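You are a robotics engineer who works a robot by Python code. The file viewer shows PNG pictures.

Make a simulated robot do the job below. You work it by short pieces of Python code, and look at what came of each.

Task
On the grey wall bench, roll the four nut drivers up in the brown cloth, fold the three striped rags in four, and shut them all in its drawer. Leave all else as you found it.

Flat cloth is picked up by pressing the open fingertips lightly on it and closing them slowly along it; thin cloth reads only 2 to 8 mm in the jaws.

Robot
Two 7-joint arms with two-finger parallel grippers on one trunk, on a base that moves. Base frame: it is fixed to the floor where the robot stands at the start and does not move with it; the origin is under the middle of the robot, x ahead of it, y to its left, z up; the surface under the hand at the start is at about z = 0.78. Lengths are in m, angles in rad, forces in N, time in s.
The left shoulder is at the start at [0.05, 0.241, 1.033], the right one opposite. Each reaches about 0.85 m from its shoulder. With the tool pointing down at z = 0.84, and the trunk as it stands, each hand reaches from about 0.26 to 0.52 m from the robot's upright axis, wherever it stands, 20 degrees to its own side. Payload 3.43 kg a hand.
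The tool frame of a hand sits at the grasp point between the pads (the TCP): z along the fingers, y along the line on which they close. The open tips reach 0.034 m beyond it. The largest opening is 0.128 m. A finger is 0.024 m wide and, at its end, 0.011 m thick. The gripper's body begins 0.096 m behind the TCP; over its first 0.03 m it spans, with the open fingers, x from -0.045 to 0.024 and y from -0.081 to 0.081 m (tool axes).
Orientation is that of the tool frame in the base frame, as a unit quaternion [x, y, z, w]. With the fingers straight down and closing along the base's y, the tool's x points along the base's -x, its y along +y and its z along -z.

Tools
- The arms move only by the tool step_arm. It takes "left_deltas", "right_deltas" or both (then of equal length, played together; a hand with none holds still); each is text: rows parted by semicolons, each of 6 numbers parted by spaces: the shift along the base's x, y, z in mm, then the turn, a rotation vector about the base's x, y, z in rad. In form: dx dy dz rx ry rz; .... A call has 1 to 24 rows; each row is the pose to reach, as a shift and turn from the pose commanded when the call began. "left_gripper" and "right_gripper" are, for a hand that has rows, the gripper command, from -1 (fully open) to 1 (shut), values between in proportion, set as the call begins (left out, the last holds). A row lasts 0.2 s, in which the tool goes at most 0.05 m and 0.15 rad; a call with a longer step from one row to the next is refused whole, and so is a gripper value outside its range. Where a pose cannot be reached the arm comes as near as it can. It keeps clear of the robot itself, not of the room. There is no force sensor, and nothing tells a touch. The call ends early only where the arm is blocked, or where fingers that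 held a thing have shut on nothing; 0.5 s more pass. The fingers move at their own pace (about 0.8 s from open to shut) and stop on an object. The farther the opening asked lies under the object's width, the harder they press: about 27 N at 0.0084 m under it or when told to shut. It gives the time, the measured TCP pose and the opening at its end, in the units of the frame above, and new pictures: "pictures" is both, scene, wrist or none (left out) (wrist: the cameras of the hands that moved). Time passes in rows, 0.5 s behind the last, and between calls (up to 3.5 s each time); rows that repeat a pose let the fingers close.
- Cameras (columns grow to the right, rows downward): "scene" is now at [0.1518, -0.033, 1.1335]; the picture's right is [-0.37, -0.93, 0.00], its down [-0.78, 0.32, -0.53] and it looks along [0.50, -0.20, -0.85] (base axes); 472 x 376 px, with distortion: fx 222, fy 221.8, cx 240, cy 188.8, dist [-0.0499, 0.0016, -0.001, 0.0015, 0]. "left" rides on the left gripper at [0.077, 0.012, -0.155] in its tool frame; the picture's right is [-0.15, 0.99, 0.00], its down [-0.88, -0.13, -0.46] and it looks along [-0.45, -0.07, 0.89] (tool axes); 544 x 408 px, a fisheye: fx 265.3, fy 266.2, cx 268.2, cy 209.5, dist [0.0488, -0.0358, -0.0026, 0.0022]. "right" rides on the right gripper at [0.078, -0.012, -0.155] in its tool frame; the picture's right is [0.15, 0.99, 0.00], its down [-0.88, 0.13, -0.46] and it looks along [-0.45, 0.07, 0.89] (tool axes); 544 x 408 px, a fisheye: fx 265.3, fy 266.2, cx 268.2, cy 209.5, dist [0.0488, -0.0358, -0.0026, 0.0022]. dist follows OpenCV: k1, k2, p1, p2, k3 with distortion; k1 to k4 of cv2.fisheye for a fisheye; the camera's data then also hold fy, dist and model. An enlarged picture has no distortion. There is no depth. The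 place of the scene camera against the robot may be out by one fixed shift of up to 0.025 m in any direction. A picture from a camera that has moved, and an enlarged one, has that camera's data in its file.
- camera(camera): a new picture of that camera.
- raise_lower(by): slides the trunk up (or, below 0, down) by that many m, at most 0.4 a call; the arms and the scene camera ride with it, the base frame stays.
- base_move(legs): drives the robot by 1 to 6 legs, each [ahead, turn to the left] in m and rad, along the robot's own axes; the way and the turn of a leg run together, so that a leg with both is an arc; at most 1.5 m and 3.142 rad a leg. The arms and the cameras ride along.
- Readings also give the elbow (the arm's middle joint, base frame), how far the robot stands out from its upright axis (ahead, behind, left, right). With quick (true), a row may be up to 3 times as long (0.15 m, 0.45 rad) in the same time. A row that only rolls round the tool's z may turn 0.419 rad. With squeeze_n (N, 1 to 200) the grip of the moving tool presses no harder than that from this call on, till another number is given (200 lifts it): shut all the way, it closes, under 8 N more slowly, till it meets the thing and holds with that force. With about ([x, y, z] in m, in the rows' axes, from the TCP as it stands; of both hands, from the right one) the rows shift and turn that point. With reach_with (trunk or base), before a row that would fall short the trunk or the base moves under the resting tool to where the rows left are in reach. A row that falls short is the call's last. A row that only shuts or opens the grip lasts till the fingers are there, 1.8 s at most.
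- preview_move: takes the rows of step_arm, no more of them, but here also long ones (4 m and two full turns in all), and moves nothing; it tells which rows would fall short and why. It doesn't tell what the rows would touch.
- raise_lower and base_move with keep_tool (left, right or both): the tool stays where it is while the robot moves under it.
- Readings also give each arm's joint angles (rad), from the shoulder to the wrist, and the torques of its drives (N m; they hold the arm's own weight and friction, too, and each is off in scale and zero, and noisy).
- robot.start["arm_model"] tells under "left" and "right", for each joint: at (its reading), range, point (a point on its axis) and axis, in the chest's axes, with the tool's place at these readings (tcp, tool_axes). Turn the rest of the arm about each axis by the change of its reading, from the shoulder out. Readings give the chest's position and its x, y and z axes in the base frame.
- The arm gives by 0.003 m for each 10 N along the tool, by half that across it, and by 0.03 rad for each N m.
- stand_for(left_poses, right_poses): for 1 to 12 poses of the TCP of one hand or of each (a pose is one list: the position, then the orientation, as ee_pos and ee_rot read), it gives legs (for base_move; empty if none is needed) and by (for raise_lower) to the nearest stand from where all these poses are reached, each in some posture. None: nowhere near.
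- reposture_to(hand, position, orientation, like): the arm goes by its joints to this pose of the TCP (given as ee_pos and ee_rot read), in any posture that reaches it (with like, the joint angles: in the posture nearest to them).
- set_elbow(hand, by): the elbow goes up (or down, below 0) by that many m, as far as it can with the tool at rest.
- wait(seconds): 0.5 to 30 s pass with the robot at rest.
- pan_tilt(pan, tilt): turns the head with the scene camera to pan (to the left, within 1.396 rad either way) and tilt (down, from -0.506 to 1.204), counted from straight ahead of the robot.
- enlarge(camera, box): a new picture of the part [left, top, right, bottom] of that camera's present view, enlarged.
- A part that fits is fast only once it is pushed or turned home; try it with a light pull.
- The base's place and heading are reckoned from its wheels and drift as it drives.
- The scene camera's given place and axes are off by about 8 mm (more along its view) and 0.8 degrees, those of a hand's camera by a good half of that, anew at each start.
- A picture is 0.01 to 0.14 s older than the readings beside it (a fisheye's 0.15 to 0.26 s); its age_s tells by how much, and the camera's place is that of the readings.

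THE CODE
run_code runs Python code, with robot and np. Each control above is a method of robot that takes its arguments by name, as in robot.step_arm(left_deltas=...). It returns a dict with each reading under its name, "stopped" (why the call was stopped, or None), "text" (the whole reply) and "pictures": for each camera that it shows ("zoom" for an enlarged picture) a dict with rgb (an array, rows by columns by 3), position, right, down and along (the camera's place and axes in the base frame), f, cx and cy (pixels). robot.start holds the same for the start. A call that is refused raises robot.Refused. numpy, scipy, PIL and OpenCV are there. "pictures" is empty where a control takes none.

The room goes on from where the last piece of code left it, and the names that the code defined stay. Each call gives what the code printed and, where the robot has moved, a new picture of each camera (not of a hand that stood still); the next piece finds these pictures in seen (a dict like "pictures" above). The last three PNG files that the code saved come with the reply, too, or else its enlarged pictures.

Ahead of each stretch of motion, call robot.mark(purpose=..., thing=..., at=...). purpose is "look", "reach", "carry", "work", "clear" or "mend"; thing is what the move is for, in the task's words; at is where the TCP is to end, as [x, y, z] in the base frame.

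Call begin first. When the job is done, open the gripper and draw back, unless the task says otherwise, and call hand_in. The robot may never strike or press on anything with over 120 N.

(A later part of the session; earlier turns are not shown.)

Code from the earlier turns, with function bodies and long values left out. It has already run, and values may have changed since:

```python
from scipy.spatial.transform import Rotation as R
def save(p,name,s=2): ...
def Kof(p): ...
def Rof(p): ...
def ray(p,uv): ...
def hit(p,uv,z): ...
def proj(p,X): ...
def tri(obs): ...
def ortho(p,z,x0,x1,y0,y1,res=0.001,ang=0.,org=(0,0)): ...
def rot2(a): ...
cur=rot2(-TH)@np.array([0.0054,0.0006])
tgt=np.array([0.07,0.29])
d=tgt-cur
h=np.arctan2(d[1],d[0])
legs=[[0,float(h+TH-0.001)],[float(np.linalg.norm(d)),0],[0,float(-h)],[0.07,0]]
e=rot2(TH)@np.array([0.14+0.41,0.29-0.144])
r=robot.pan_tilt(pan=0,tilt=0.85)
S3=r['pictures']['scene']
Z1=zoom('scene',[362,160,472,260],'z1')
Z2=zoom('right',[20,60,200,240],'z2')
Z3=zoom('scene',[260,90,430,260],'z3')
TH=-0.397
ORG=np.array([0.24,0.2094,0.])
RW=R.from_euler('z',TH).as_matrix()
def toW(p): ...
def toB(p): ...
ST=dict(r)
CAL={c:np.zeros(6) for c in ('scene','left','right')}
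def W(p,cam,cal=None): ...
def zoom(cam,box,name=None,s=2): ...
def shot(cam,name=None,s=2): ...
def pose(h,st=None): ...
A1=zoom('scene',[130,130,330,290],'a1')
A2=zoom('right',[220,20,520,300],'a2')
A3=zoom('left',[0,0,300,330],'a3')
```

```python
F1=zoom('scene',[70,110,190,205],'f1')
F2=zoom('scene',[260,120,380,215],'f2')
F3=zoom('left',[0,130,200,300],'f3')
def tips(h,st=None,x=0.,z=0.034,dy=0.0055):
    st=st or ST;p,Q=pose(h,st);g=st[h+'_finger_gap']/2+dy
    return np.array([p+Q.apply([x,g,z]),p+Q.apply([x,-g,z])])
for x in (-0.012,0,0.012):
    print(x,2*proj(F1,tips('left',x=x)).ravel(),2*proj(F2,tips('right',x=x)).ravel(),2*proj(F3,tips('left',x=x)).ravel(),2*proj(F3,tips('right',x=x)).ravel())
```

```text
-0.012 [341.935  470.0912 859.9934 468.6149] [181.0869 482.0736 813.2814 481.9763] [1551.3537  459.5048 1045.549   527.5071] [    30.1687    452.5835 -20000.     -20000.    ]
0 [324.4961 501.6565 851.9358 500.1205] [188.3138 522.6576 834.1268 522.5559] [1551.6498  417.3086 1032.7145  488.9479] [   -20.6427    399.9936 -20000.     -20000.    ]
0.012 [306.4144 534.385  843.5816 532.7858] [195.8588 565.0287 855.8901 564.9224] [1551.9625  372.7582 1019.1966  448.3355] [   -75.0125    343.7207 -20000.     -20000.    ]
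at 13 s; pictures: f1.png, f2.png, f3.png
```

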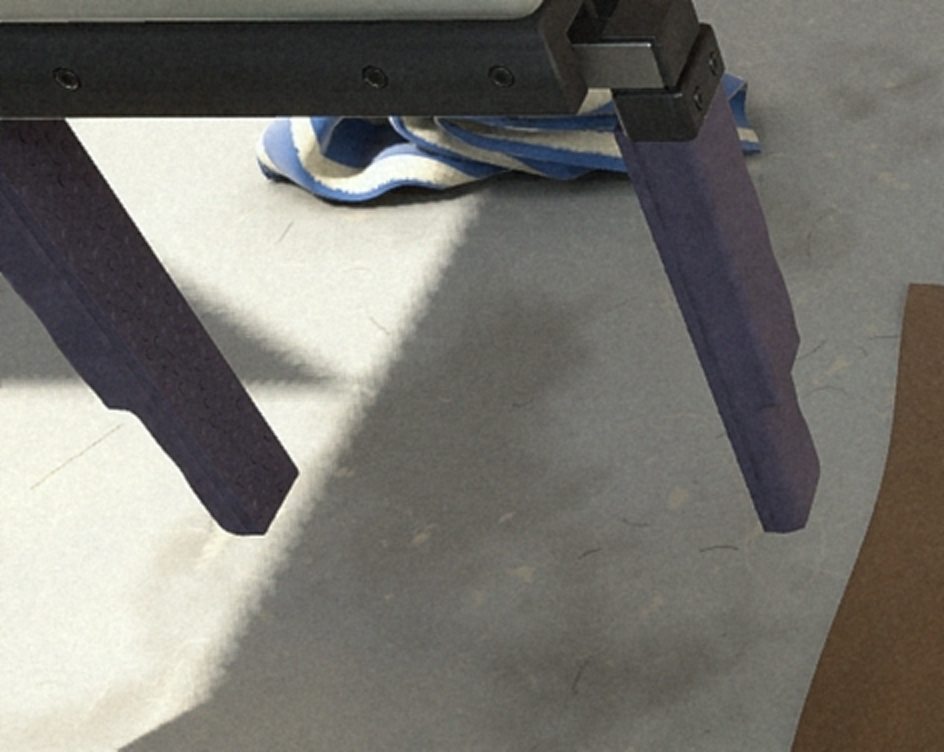

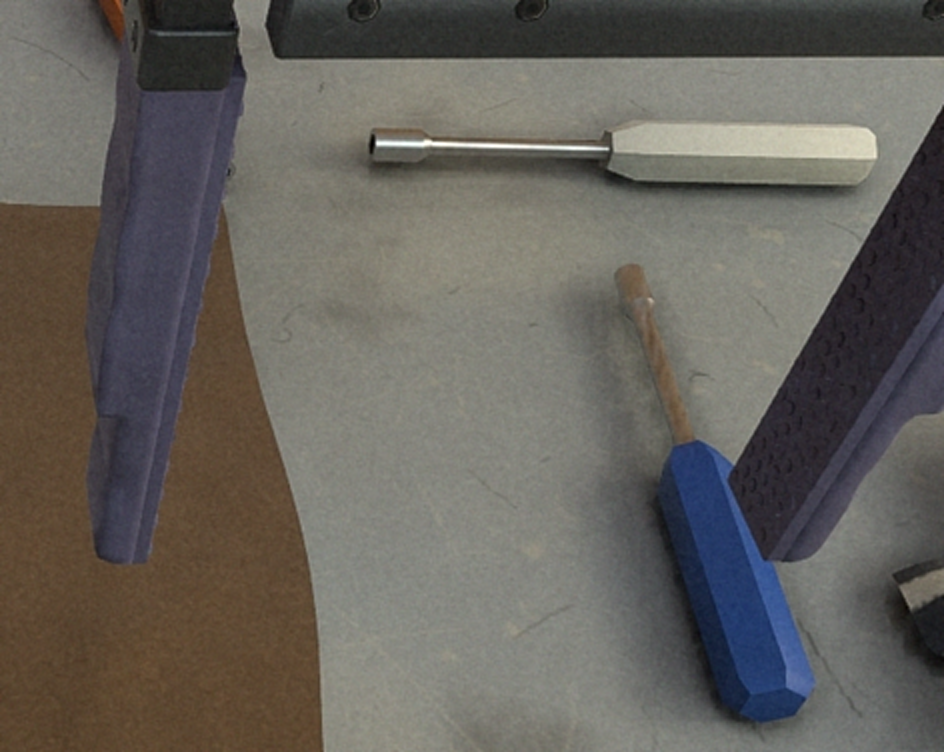

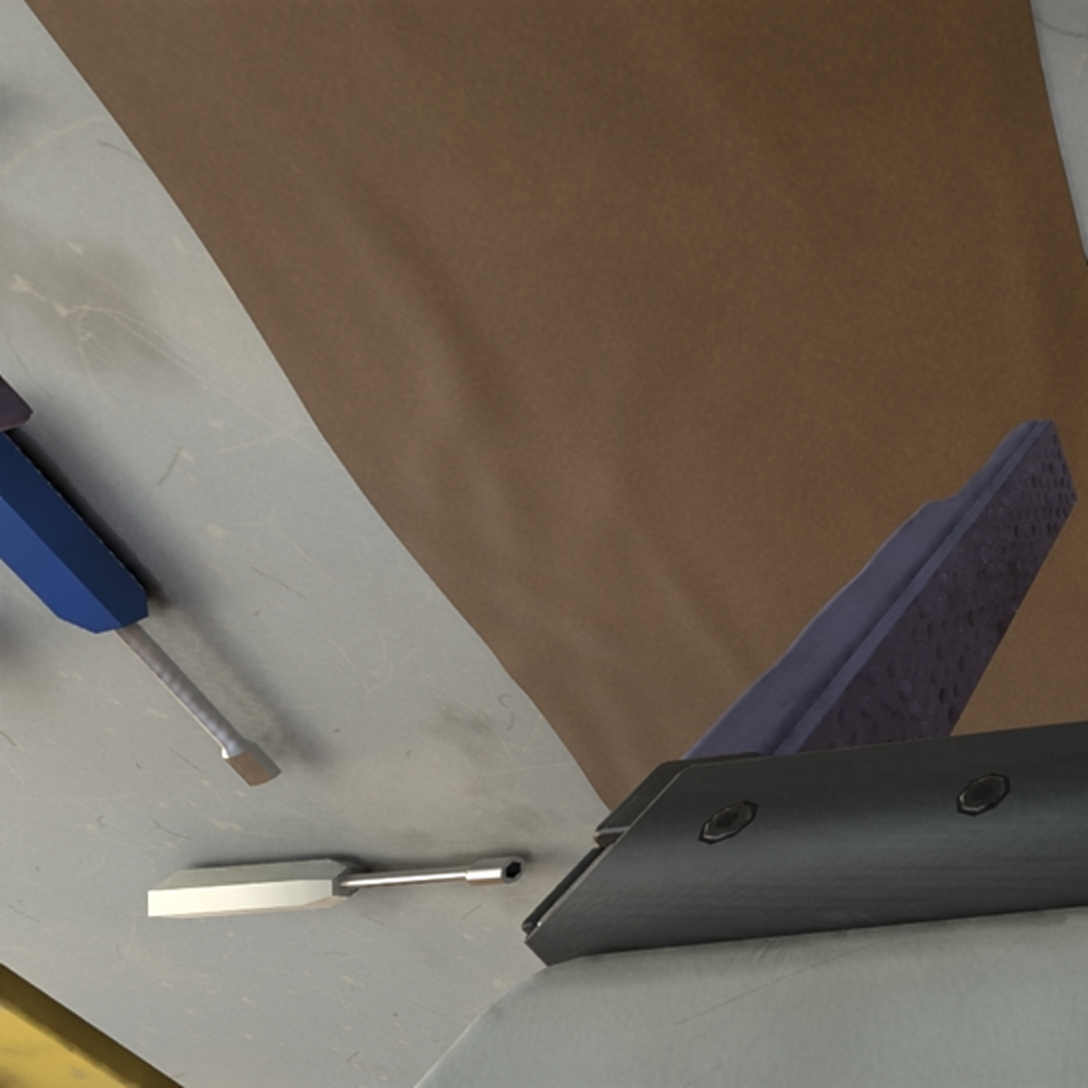

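```python
from scipy.optimize import least_squares
Z2=W(Z2,'right');Z3=W(Z3,'scene');Z1=W(Z1,'scene')
def tp(h,x,sg,st=None):
    st=st or ST;p,Q=pose(h,st);return p+Q.apply([x,sg*st[h+'_finger_gap']/2,0.034])
KN=[(F1,(264,534),tp('left',.012,1)),(F1,(299,473),tp('left',-.012,1)),(F1,(765,531),tp('left',.012,-1)),
(F2,(149,563),tp('right',.012,1)),(F2,(769,559),tp('right',.012,-1)),
(F3,(1052,421),tp('left',.012,-1)),(F3,(1076,496),tp('left',-.012,-1)),
(A3,(920,714),tp('left',.012,1)),(A3,(921,750),tp('left',-.012,1)),(A3,(679,746),tp('left',.012,-1)),(A3,(690,781),tp('left',-.012,-1)),
(A2,(351,851),tp('right',.012,1)),(A2,(338,884),tp('right',-.012,1)),(A2,(95,813),tp('right',.012,-1)),(A2,(94,850),tp('right',-.012,-1))]
# (height over table or None, observations)
UN=[(0.001,[(A1,(89,676)),(A2,(674,697)),(A3,(639,371))]),
(0.001,[(A1,(854,686)),(A2,(268,611)),(A3,(125,462))]),
(0.,[(A1,(57,577)),(A3,(703,461)),(A2,(667,760))]),
(None,[(Z3,(397,677)),(A2,(186,696)),(A3,(125,592))]),
(None,[(F2,(628,270)),(F3,(266,778)),(Z2,(973,1074))]),
(None,[(F2,(373,145)),(F3,(514,870))]),
(None,[(Z1,(659,673)),(Z2,(557,349))]),
(None,[(Z1,(128,243)),(Z2,(868,803))]),
(0.,[(F2,(534,550)),(F3,(215,532))]),
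]
ZT=0.78
def solve_cal(show=True,zprior=(0.78,0.005)):
    global ZT
    X0=[tri([(W(p['raw'],p['cam']),np.array(uv)/2-.25) for p,uv in o])[0] for h,o in UN]
    x0=np.r_[CAL['scene'],CAL['left'],CAL['right'],ZT,np.ravel(X0)]
    def f(x):
        c=dict(scene=x[:6],left=x[6:12],right=x[12:18]);zt=x[18];X=x[19:].reshape(-1,3);res=[]
        def e(p,uv,P,sig=0.0007):
            q=W(p['raw'],p['cam'],c[p['cam']]);d=ray(q,np.array(uv)/2-.25)[0];v=P-q['position']
            return np.cross(d,v)/sig
        for p,uv,P in KN: res+=list(e(p,uv,P,0.001))
        for (h,o),P in zip(UN,X):
            for p,uv in o: res+=list(e(p,uv,P))
            if h is not None: res.append((P[2]-zt-h)/0.001)
        res+=list(x[:3]/0.015)+list(x[3:6]/0.012)+list(x[6:9]/0.004)+list(x[9:12]/0.007)+list(x[12:15]/0.004)+list(x[15:18]/0.007)+[(zt-zprior[0])/zprior[1]]
        return np.array(res)
    s=least_squares(f,x0,loss='soft_l1',x_scale=0.01);x=s.x
    CAL.update(scene=x[:6],left=x[6:12],right=x[12:18]);ZT=x[18]
    if show: print(CAL,ZT,'rms',np.sqrt(np.mean(s.fun**2)),'max',np.abs(s.fun).max());print(x[19:].reshape(-1,3))
solve_cal()
def RE(p): return W(p['raw'],p['cam'])
def H(p,uv,dz=0.,s=2): return hit(RE(p),(np.array(uv,float)+.5)/s-.5,ZT+dz)
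def T(*obs,s=2): return tri([(RE(p),(np.array(uv,float)+.5)/s-.5) for p,uv in obs])
print('cloth',H(A1,[(89,676),(854,686),(269,68),(748,74)]))
print('black',H(Z3,[(397,677),(590,672),(810,668)],0.011))
print('blue',H(F2,[(628,270),(690,455),(765,705)],0.010))
print('white',H(F2,[(373,145),(610,150),(876,153)],0.010))
S3w=W(S3,'scene')
print('edges',H(S3w,[(0,588),(470,603),(940,592),(300,190),(580,188)]))
```

```text
{'scene': array([ 0.0047, -0.016 ,  0.0001, -0.0108, -0.0023,  0.005 ]), 'left': array([-0.0053,  0.006 ,  0.0054, -0.0063,  0.001 ,  0.0006]), 'right': array([-0.0073, -0.0044, -0.0041,  0.0019,  0.0123, -0.0025])} 0.7785785771305136 rms 0.6502708796982789 max 2.4577358803142686
[[ 0.3048  0.1425  0.7789]
 [ 0.2999 -0.13    0.7795]
 [ 0.3419  0.1646  0.7789]
 [ 0.3529 -0.1723  0.7888]
 [ 0.5956 -0.2629  0.7901]
 [ 0.6648 -0.1958  0.7889]
 [ 0.3405 -0.3809  0.7799]
 [ 0.4715 -0.2986  0.7883]
 [ 0.4891 -0.2084  0.7789]]
cloth [[ 0.3048  0.1425  0.7786]
 [ 0.3002 -0.1302  0.7786]
 [ 0.6516  0.1332  0.7786]
 [ 0.6437 -0.143   0.7786]]
black [[ 0.3523 -0.1722  0.7896]
 [ 0.3542 -0.2523  0.7896]
 [ 0.3555 -0.3438  0.7896]]
blue [[ 0.5983 -0.2643  0.7886]
 [ 0.5164 -0.2577  0.7886]
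 [ 0.4281 -0.2483  0.7886]]
white [[ 0.6652 -0.196   0.7886]
 [ 0.6616 -0.2771  0.7886]
 [ 0.6591 -0.368   0.7886]]
edges [[ 0.2641  0.389   0.7786]
 [ 0.2639 -0.0041  0.7786]
 [ 0.261  -0.3842  0.7786]
 [ 0.9357  0.3078  0.7786]
 [ 0.9316 -0.1883  0.7786]]
at 13 s; pictures: none, as the robot has not moved
```

```python
from scipy.interpolate import PchipInterpolator
from scipy.spatial.transform import Slerp
Q0=R.from_quat([0,1,0,0]); D=np.pi/180
def Q(yaw=0,tilt=0,az=0):
    ax=np.array([np.sin(az*D),-np.cos(az*D),0])
    return R.from_rotvec(ax*tilt*D)*R.from_euler('z',yaw*D)*Q0
def tcp(tip,q): return np.array(tip,float)-q.apply([0,0,0.034])
CMD={h:pose(h) for h in ('left','right')}
def G(gap): return float(np.clip(1-gap/0.064,-1,1))
def plan(wps,v=0.042,w=0.135,ease=True,vend=None):
    hs=list(wps);n=len(wps[hs[0]])
    P={h:np.array([CMD[h][0]]+[np.array(p,float) for p,q in wps[h]]) for h in hs}
    Qs={h:R.concatenate([CMD[h][1]]+[q for p,q in wps[h]]) for h in hs}
    vs=np.broadcast_to(v,(n,))
    c=np.array([max(max(np.linalg.norm(P[h][i+1]-P[h][i])/vs[i],(Qs[h][i+1]*Qs[h][i].inv()).magnitude()/w) for h in hs) for i in range(n)])+1e-3
    s=np.r_[0,np.cumsum(c)]
    ss=np.linspace(0,s[-1],600)
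    PP={h:(PchipInterpolator(s,P[h])(ss) if n>1 else P[h][0]+np.outer(ss/s[-1],P[h][1]-P[h][0])) for h in hs}
    QQ={h:Slerp(s,Qs[h])(np.clip(ss,0,s[-1])) for h in hs}
    seg=np.clip(np.searchsorted(s,ss[1:])-1,0,n-1)
    dt=np.max([np.maximum(np.linalg.norm(np.diff(PP[h],axis=0),axis=1)/vs[seg],(QQ[h][1:]*QQ[h][:-1].inv()).magnitude()/w) for h in hs],axis=0)+1e-6
    t=np.r_[0,np.cumsum(dt)];Tt=t[-1]
    if ease and Tt>1.5:
        N=int(np.ceil(Tt+1));wt=np.ones(N);wt[0]=wt[-1]=0.5
    else:
        N=max(1,int(np.ceil(Tt)));wt=np.ones(N)
    tk=np.cumsum(wt)/wt.sum()*Tt
    k=np.interp(tk,t,np.arange(600))
    out={}
    for h in hs:
        pp=np.array([np.interp(k,np.arange(600),PP[h][:,j]) for j in range(3)]).T
        qq=Slerp(np.arange(600),QQ[h])(np.clip(k,0,599))
        out[h]=[(pp[i],qq[i]) for i in range(N)]
    return out
def rows(h,lst,start=None):
    p0,q0=start or CMD[h];o=[];prev=np.zeros(3)
    for p,q in lst:
        d=RW@(np.array(p)-p0)*1000;rv=RW@(q*q0.inv()).as_rotvec()
        a=np.linalg.norm(rv)
        if a>1e-6:
            alt=rv*(1-2*np.pi/a)
            if np.linalg.norm(alt-prev)<np.linalg.norm(rv-prev): rv=alt
        prev=rv
        o.append(' '.join('%.2f'%x for x in d)+' '+' '.join('%.4f'%x for x in rv))
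    return '; '.join(o)
def upd(r):
    global ST
    for k,v in r.items():
        if k not in('pictures',): ST[k]=v
def status(hs=('left','right')):
    for h in hs:
        p,q=pose(h);print(h,'pos',p,'err mm',np.round((p-CMD[h][0])*1000,1),'rot err %.3f'%(q*CMD[h][1].inv()).magnitude(),'gap',ST[h+'_finger_gap'],'q',ST[h+'_joint angles'])
    print('t',ST['t'],'chest z',ST['chest position'][2])
def play(pl,grip={},**kw):
    hs=list(pl);N=len(pl[hs[0]]);nch=int(np.ceil(N/24));b=np.round(np.linspace(0,N,nch+1)).astype(int)
    for i in range(nch):
        a={h+'_deltas':rows(h,pl[h][b[i]:b[i+1]]) for h in hs}
        if i==0: a.update({h+'_gripper':G(g) for h,g in grip.items()})
        r=robot.step_arm(**a,**kw);upd(r)
        for h in hs: CMD[h]=(np.array(pl[h][b[i+1]-1][0],float),pl[h][b[i+1]-1][1])
        extra=[l for l in r['text'].split('\n') if not any(l.startswith(x) for x in('t:','left_','right_','trunk tr','robot x','stands','chest','head'))]
        if extra: print('NOTE',extra)
        if r['stopped']:
            print('STOPPED',r['stopped']);status(hs)
            for h in hs: CMD[h]=pose(h)
            raise RuntimeError('stopped')
    return r
def go(left=None,right=None,gl=None,gr=None,v=0.042,w=0.135,ease=True,hold=0,**kw):
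    wps={h:x for h,x in(('left',left),('right',right)) if x is not None}
    pl=plan(wps,v,w,ease)
    for h in pl: pl[h]+= [pl[h][-1]]*hold
    return play(pl,{h:g for h,g in(('left',gl),('right',gr)) if g is not None},**kw)
def grip(gl=None,gr=None,n=1,**kw):
    g={h:x for h,x in(('left',gl),('right',gr)) if x is not None}
    return play({h:[CMD[h]]*n for h in g},g,**kw)
def prev(left=None,right=None,full=False):
    a={h+'_deltas':rows(h,x) for h,x in(('left',left),('right',right)) if x is not None}
    r=robot.preview_move(**a);print(r['text']);return r
def mark(purpose,thing,at): robot.mark(purpose=purpose,thing=thing,at=[float(x) for x in toB(at)])
# own kinematics
AM=robot.start['arm_model']
def fk(h,q):
    m=AM[h];Rm=np.eye(3);t=np.zeros(3);pts=[];axs=[]
    for i in range(7):
        p=Rm@np.array(m['point'][i])+t;a=Rm@np.array(m['axis'][i]);a/=np.linalg.norm(a);pts.append(p);axs.append(a)
        Ri=R.from_rotvec(a*(q[i]-m['at'][i])).as_matrix();Rm=Ri@Rm;t=Ri@(t-p)+p
    return Rm@np.array(m['tcp'])+t,Rm@np.array(m['tool_axes']).T,np.array(pts),np.array(axs)
m=AM['right'];pt=np.array(m['point']);print(np.linalg.norm(pt[3]-pt[1]),np.linalg.norm(pt[5]-pt[3]))
r=prev(right=[((0.36,-0.29,0.88),Q(-90)),((0.355,-0.29,0.816),Q(-90)),((0.44,-0.25,0.816),Q(0)),((0.655,-0.33,0.816),Q(-90,10)),((0.75,-0.15,0.816),Q(-180,42))])
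print(r.keys())
```

```text
0.3106123790192529 0.3006527897758476
every row is in reach
dict_keys(['stopped', 'text', 'every row is in reach', 'pictures'])
at 13 s; pictures: scene
```

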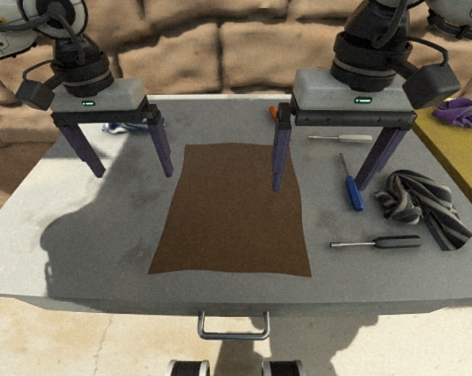

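```python
ob=H(Z3,(147,92),0.010)[0]; ot=H(F2,(230,170),0.010)[0]; print(ob,ot,np.linalg.norm(ob-ot))
qo=Q(-180,42)
pre=tcp([0.745,ob[1]-0.003,ZT+0.06],qo)
mark('reach','orange nut driver',pre)
r=go(right=[((0.53,-0.16,0.92),Q(-90,15)),(pre,qo)],left=[((0.44,0.28,0.90),Q(0)),((0.38,0.35,0.90),Q(0))],gr=0.05,gl=0.06)
status()
B1=zoom('right',[170,100,400,330],'b1')
```

```text
[ 0.8182 -0.1146  0.7886] [ 0.6515 -0.1443  0.7886] 0.16924225748120308
NOTE ["left joints allow a turn about the tool's z of: [0.698, -5.236]", "right joints allow a turn about the tool's z of: [3.491, -2.269]"]
NOTE ["left joints allow a turn about the tool's z of: [0.524, -5.411]", "right joints allow a turn about the tool's z of: [2.443, -4.014]"]
left pos [0.3797 0.3494 0.9001] err mm [-0.3 -0.6  0.1] rot err 0.004 gap 0.0601 q [1.836, 1.278, -1.525, 2.007, -1.372, 1.806, -2.391]
right pos [ 0.722  -0.1175  0.8635] err mm [-0.3  0.2 -0.3] rot err 0.005 gap 0.0497 q [1.62, 0.347, -1.635, 1.183, -2.105, 1.084, 0.99]
t 19.4 chest z 1.0322
at 19 s; pictures: scene, right, left, b1.png
```

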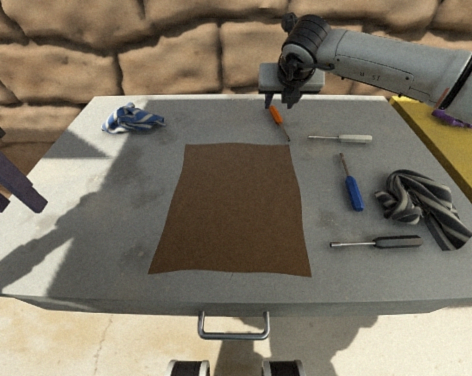

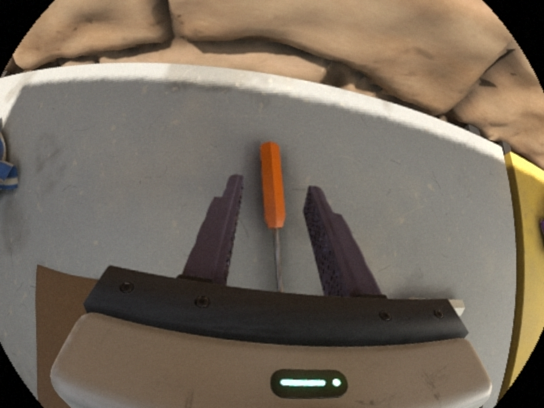

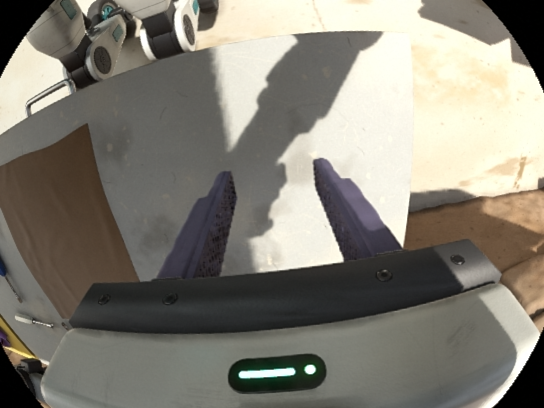

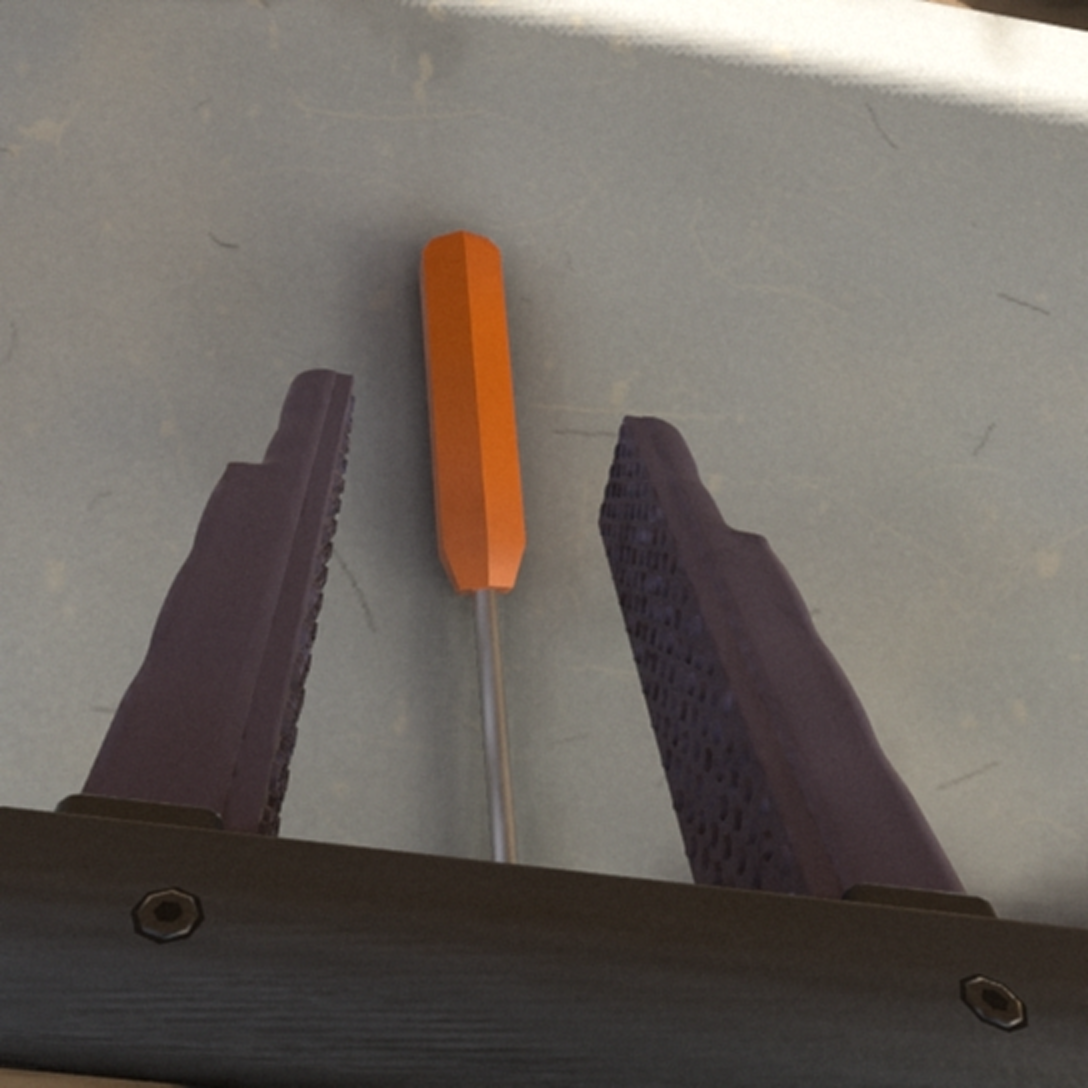

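```python
B2=zoom('scene',[240,80,320,160],'b2')
B3=zoom('right',[0,120,272,330],'b3')
print(H(B1,[(462,240),(486,590),(505,860)],0.0105), H(B1,[(432,400),(514,400)],0.0105))
print(2*proj(RE(B1),[tp('right',.012,-1),tp('right',.012,1),tp('right',-.012,1)]))
B4=zoom('scene',[90,85,180,150],'b4')
```

```text
[[ 0.8177 -0.1124  0.7891]
 [ 0.7296 -0.1276  0.7891]
 [ 0.6708 -0.1379  0.7891]] [[ 0.7741 -0.1098  0.7891]
 [ 0.7772 -0.1296  0.7891]]
[[355.2642 380.7501]
 [618.6682 418.4393]
 [591.8661 530.3499]]
at 19 s; pictures: b2.png, b3.png, b4.png
```

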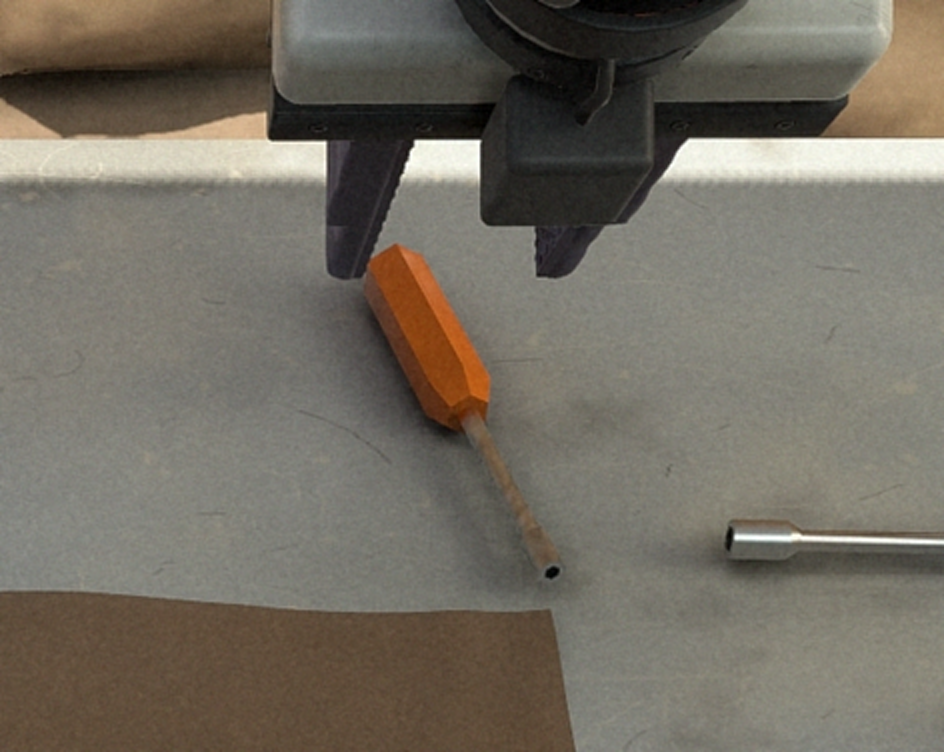

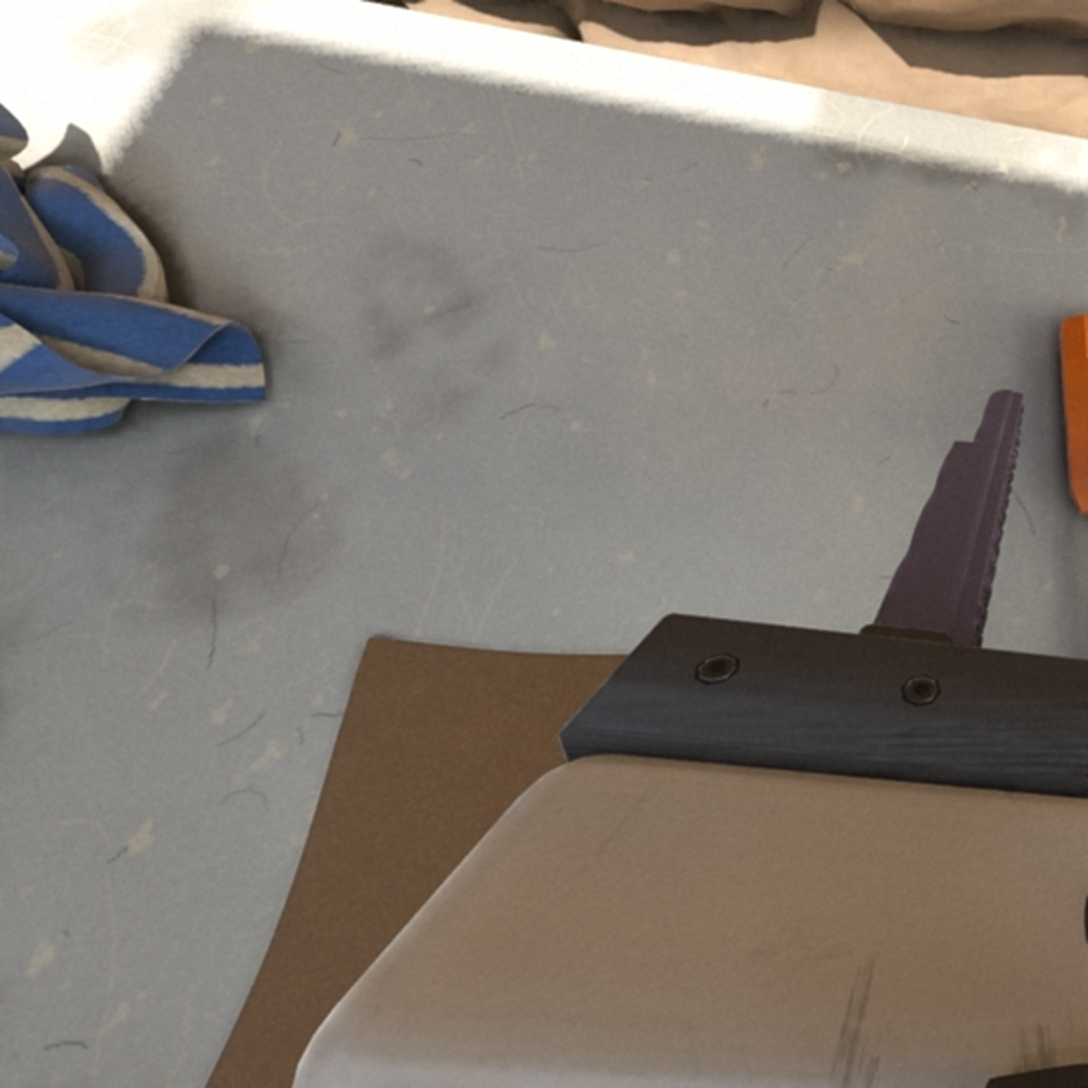

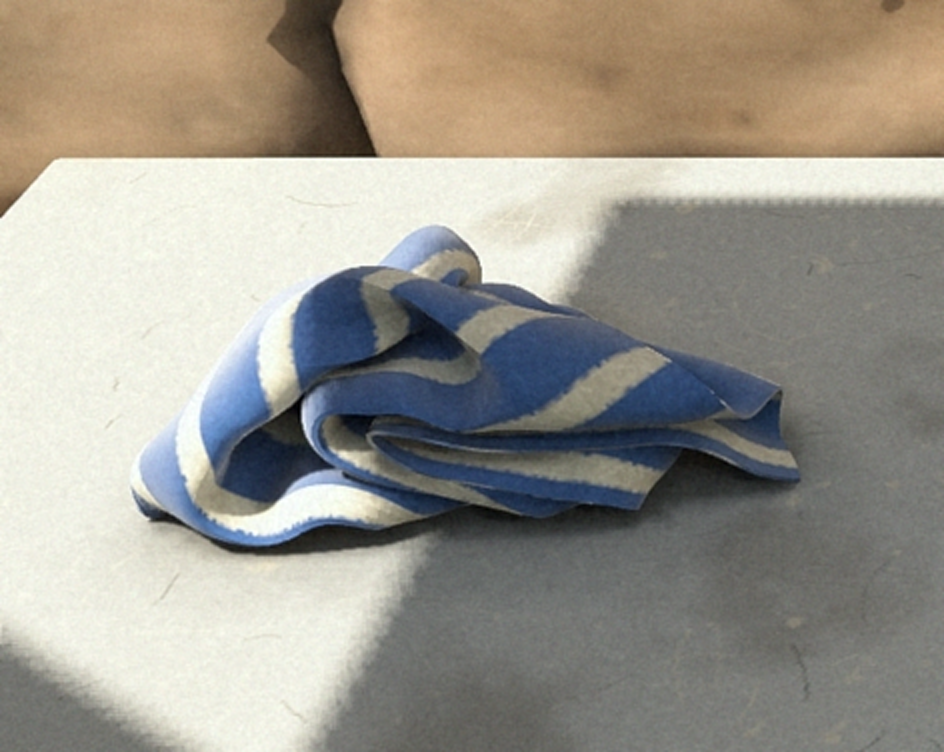

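```python
B5=zoom('scene',[230,0,370,125],'b5')
def chestW(st=None):
    st=st or ST; return toW(st['chest position']), RW.T@np.array(st['chest axes']).T
def link6(h,st=None):
    st=st or ST;p,Rm,pts,axs=fk(h,st[h+'_joint angles']);c,Rc=chestW(st)
    z=Rc@Rm[:,2];a=Rc@axs[5];f=Rc@(pts[5]-pts[3]);f/=np.linalg.norm(f)
    return c+Rc@pts[5],z,a,f
print(link6('right'))
print(link6('right',robot.start))
print(2*proj(RE(B5),[pose('right')[0]+pose('right')[1].apply([s*0.078,-0.012,-0.155]) for s in(1,-1)]))
```

```text
(array([ 0.5643, -0.1169,  1.0389]), array([ 0.6681, -0.0007, -0.744 ]), array([-0.6234,  0.5453, -0.5604]), array([ 0.7194,  0.6943, -0.0222]))
(array([ 0.299 , -0.2574,  1.1454]), array([-0.0001,  0.0005, -1.    ]), array([-0.9987, -0.0504, -0.    ]), array([0.0145, 0.9891, 0.1463]))
[[390.1855 201.4099]
 [391.7949 670.0266]]
at 19 s; pictures: b5.png
```

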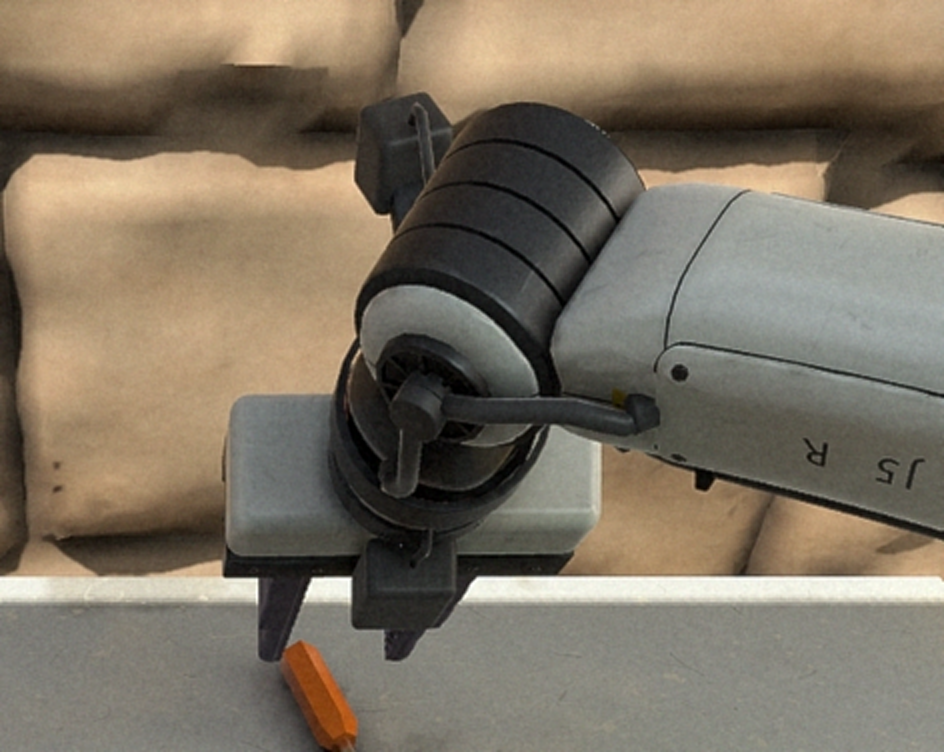

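```python
def play(pl,grip={},**kw):
    hs=list(pl);N=len(pl[hs[0]]);nch=int(np.ceil(N/24));b=np.round(np.linspace(0,N,nch+1)).astype(int)
    for i in range(nch):
        a={h+'_deltas':rows(h,pl[h][b[i]:b[i+1]]) for h in hs}
        if i==0: a.update({h+'_gripper':G(g) for h,g in grip.items()})
        r=robot.step_arm(**a,**kw);upd(r)
        for h in hs: CMD[h]=(np.array(pl[h][b[i+1]-1][0],float),pl[h][b[i+1]-1][1])
        extra=[l for l in r['text'].split('\n') if not any(l.startswith(x) for x in('t:','left_','right_','trunk tr','robot x','stands','chest','head','left joints allow','right joints allow'))]
        if extra: print('NOTE',extra)
        bad=any(np.linalg.norm(pose(h)[0]-CMD[h][0])>0.02 for h in hs)
        if r['stopped'] or bad:
            print('STOPPED',r['stopped']);status(hs)
            for h in hs: CMD[h]=pose(h)
            raise RuntimeError('stopped')
    return r
UP=np.array([0,0,1.])
qo=Q(-170.15,42,9.85); g=tcp([0.765,-0.1215,ZT+0.0105],qo)
mark('reach','orange nut driver',g)
go(right=[(g+0.025*UP,qo),(g,qo)],v=[0.04,0.02])
grip(gr=0); status(['right'])
assert 0.012<ST['right_finger_gap']<0.03
qp=Q(-90,42,90); p=tcp([0.445,0.049,ZT+0.0125],qp)
mark('carry','orange nut driver',p)
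go(right=[(g+[-0.01,0,0.05],qo),(p+[0.01,0,0.05],qp),(p,qp)],v=[0.04,0.045,0.025])
status(['right'])
C1=zoom('scene',[150,150,330,290],'c1')
```

```text
right pos [ 0.7427 -0.1251  0.8141] err mm [ 0.1  0.3 -0.2] rot err 0.005 gap 0.0212 q [1.531, 0.365, -1.651, 1.068, -2.023, 0.862, 0.724]
t 21.6 chest z 1.0327
right pos [0.445  0.0266 0.8157] err mm [ 0.   0.4 -0.6] rot err 0.004 gap 0.0212 q [1.408, 0.614, -1.499, 1.796, -1.372, 0.911, -0.511]
t 25.0 chest z 1.0324
at 25 s; pictures: scene, right, c1.png
```

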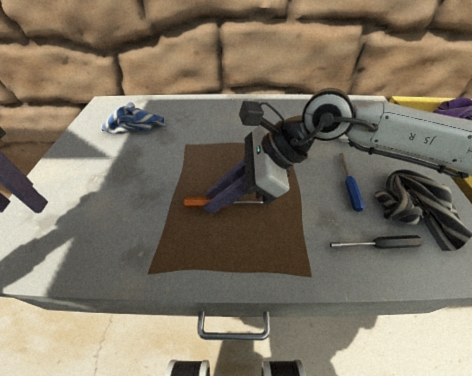

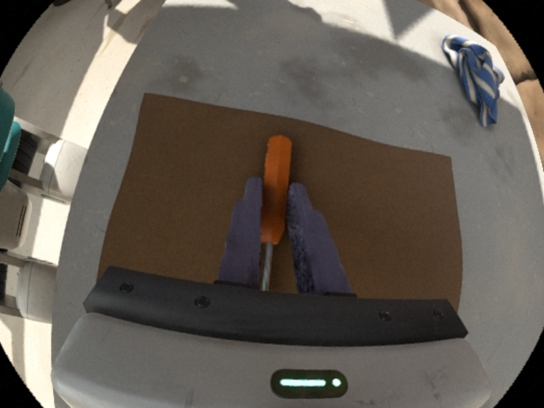

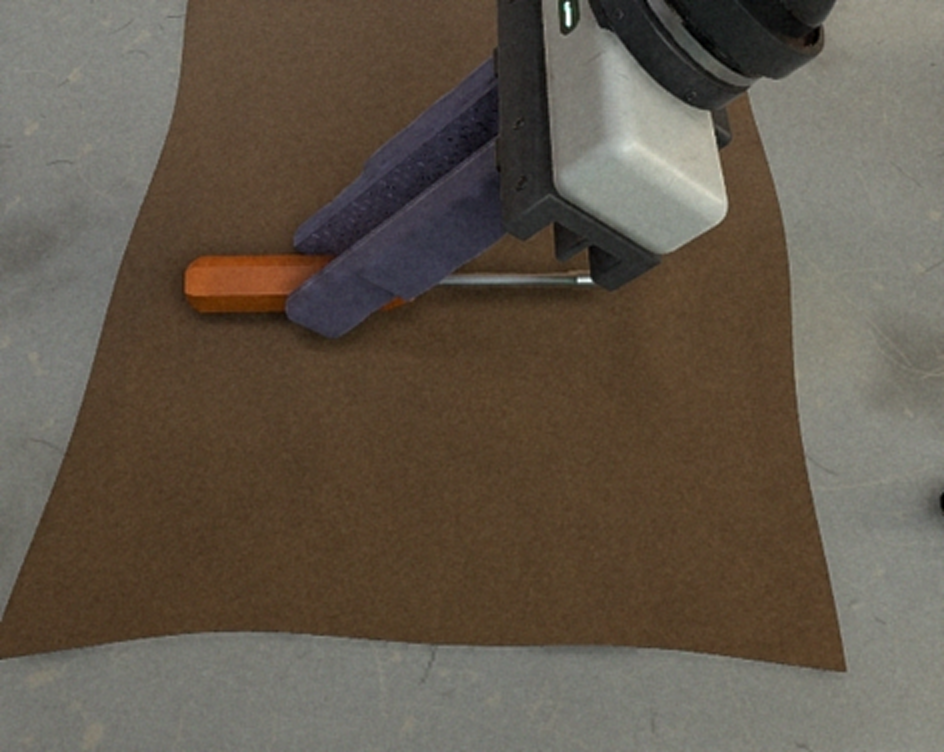

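```python
mark('clear','orange nut driver',p+0.04*UP)
grip(gr=0.040)
qw=Q(-92,10,0); g=tcp([0.6595,-0.356,ZT+0.0075],qw)
mark('reach','white nut driver',g)
go(right=[(p+[0,-0.015,0.04],qp),(g+[-0.015,0.02,0.07],qw),(g+[0,0,0.03],qw)],v=[0.03,0.045,0.03])
status(['right'])
C1=zoom('scene',[150,120,400,290],'c1')
C2=zoom('right',[170,100,400,330],'c2')
print(2*proj(RE(C2),[(0.6591,-0.368,ZT+.0105),(0.6616,-0.2771,ZT+.0105),(0.6652,-0.196,ZT+.0105)]))
```

```text
right pos [ 0.6533 -0.3562  0.8493] err mm [-0.3 -0.2 -0.3] rot err 0.003 gap 0.0392 q [1.656, 0.604, -1.578, 0.813, -1.585, 1.478, -1.326]
t 29.2 chest z 1.0357
[[ 441.241   450.1585]
 [ 513.3144   -9.6244]
 [ 616.9953 -612.6811]]
at 29 s; pictures: scene, right, c1.png, c2.png
```

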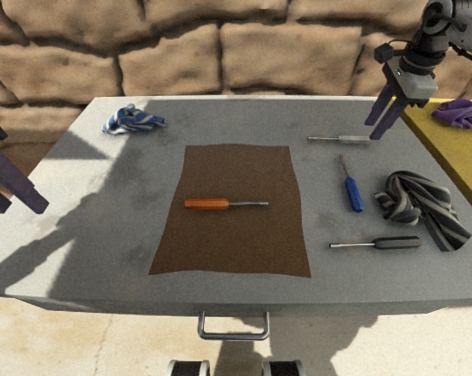

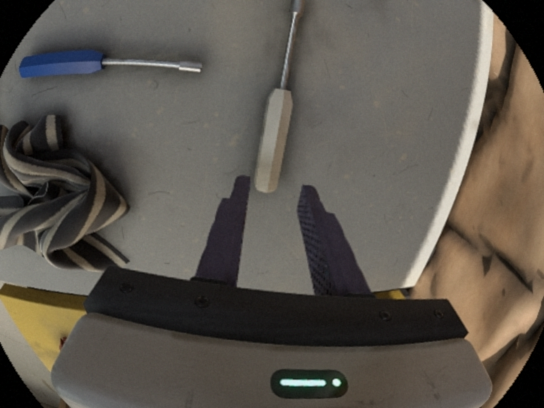

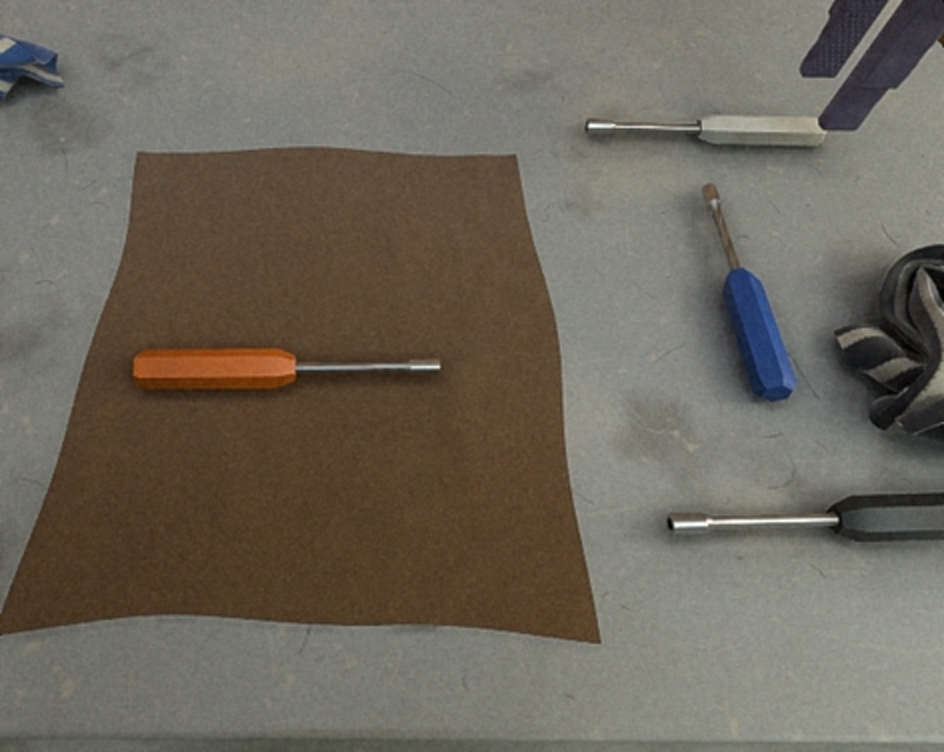

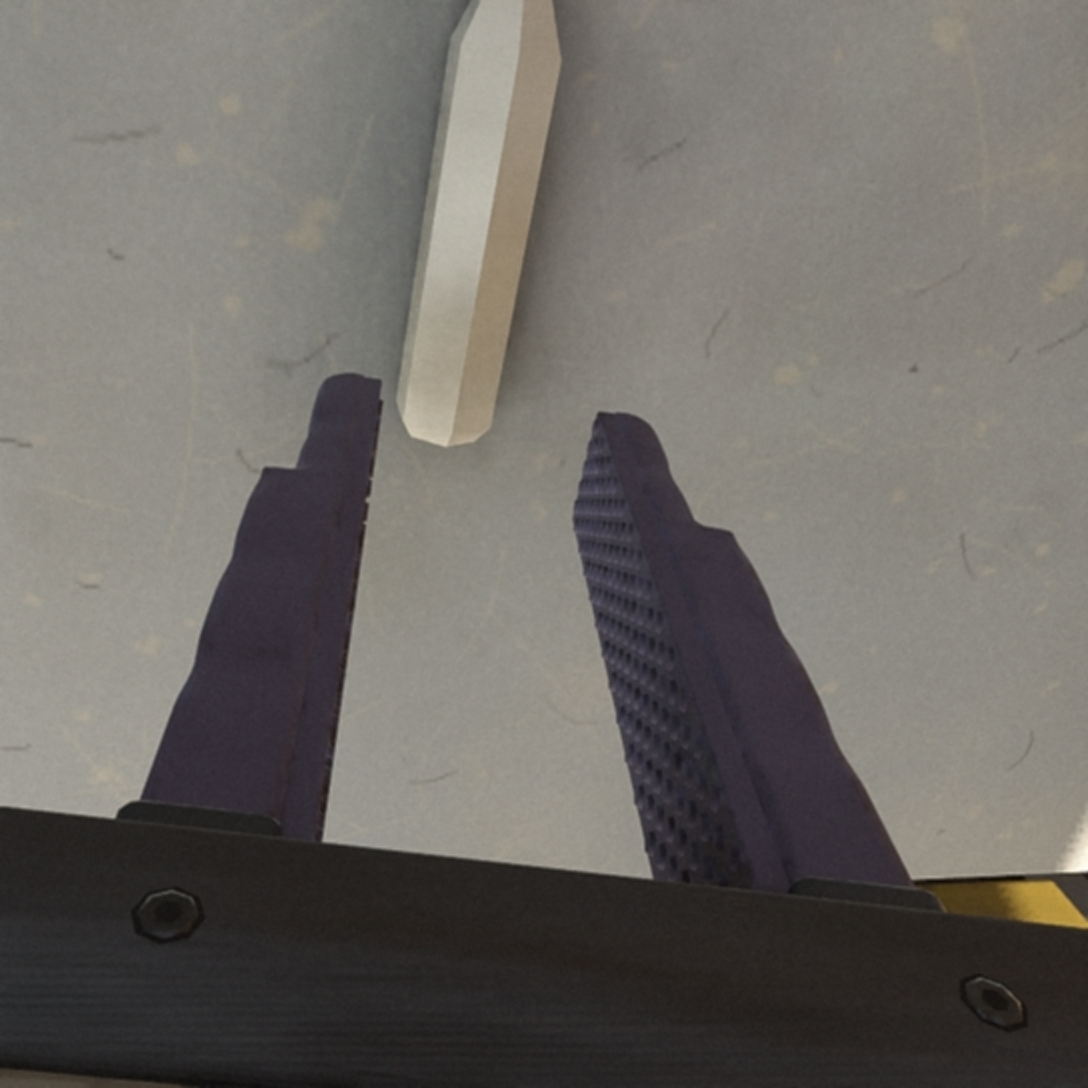

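```python
o=H(C1,[(134,369),(440,365)],0.012);print(o)
print(H(C2,(447,440),0.0105))
qw=Q(-92,10,0); g=tcp([0.660,-0.354,ZT+0.007],qw)
go(right=[(g,qw)],v=0.02)
grip(gr=0); status(['right'])
assert 0.012<ST['right_finger_gap']<0.03
qp=Q(-90,10,2); p=tcp([o[1,0]-0.021,o[1,1]-0.017,ZT+0.009],qp)
mark('carry','white nut driver',p)
go(right=[(g+[-0.01,0.01,0.05],qw),(p+[0.0,0,0.05],qp),(p,qp)],v=[0.04,0.045,0.022])
status(['right'])
C1=zoom('scene',[150,150,330,290],'c1')
```

```text
[[ 0.4454  0.0997  0.7906]
 [ 0.4471 -0.0697  0.7906]]
[[ 0.66   -0.3654  0.7891]]
right pos [ 0.6535 -0.3538  0.8189] err mm [-0.6  0.2 -0.2] rot err 0.005 gap 0.0212 q [1.604, 0.611, -1.585, 0.834, -1.597, 1.422, -1.309]
t 31.0 chest z 1.0357
right pos [ 0.4196 -0.0866  0.8212] err mm [-0.6  0.3  0.1] rot err 0.005 gap 0.0212 q [1.712, 0.545, -1.653, 2.002, -1.635, 1.489, -0.115]
t 34.1 chest z 1.0317
at 34 s; pictures: scene, right, c1.png
```

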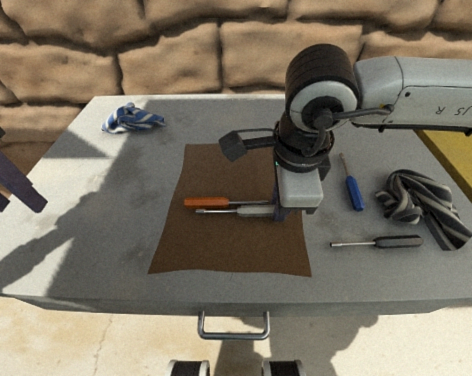

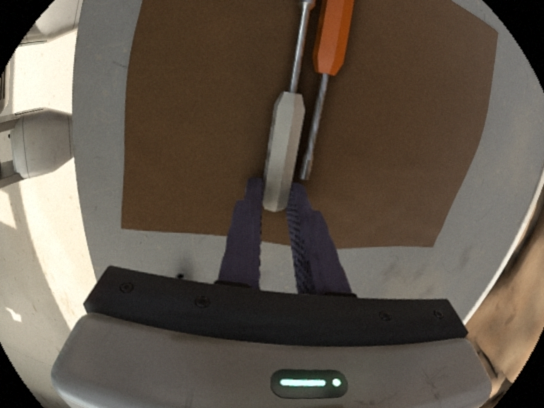

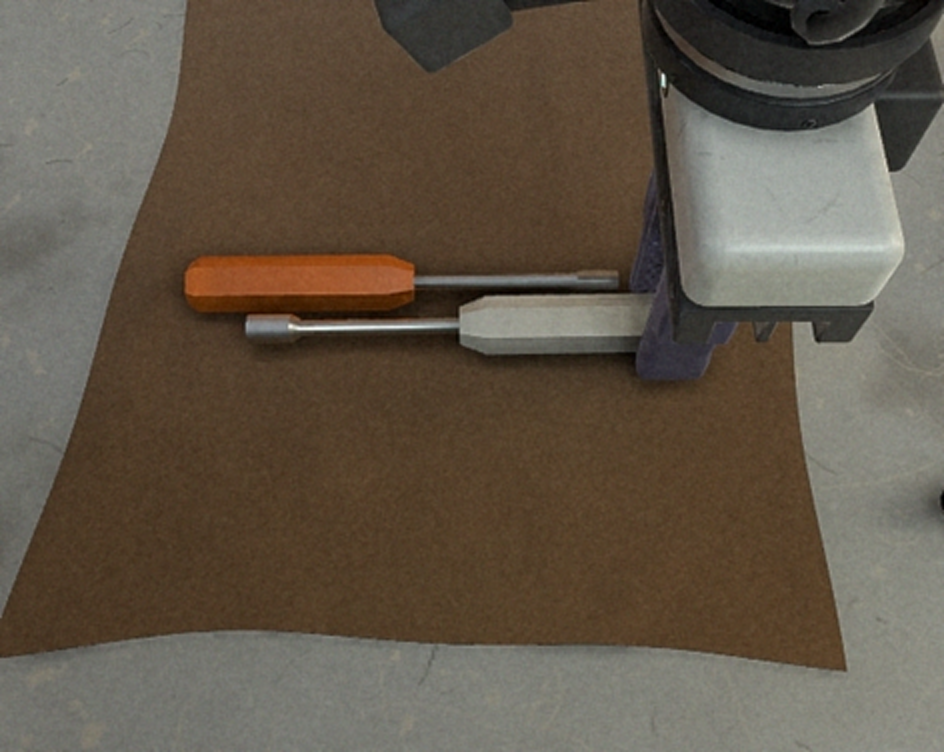

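```python
mark('clear','white nut driver',p+0.04*UP)
grip(gr=0.036)
qb=Q(-5.4); g=tcp([0.4405,-0.2495,ZT+0.003],qb)
mark('reach','blue nut driver',g)
go(right=[(p+[-0.004,0,0.04],qp),(g+[0,0.005,0.055],qb),(g,qb)],v=[0.03,0.045,0.025])
grip(gr=0); status(['right'])
assert 0.012<ST['right_finger_gap']<0.03
qp=Q(-90); p=tcp([0.405,0.091,ZT+0.005],qp)
mark('carry','blue nut driver',p)
go(right=[(g+[0,0.005,0.055],qb),(p+[-0.003,-0.01,0.055],qp),(p+[0,0,0.026],qp)],v=[0.04,0.045,0.025])
status(['right'])
C1=zoom('scene',[150,150,330,290],'c1')
```

```text
right pos [ 0.4405 -0.2495  0.8153] err mm [ 0.   0.  -0.3] rot err 0.004 gap 0.0216 q [1.635, 0.944, -1.593, 1.881, -1.525, 1.592, -2.11]
t 39.2 chest z 1.0333
right pos [0.4049 0.0912 0.8434] err mm [-0.1  0.2 -0.2] rot err 0.005 gap 0.0216 q [1.761, -0.044, -1.637, 1.429, -1.37, 1.522, -0.106]
t 42.9 chest z 1.0322
at 43 s; pictures: scene, right, c1.png
```

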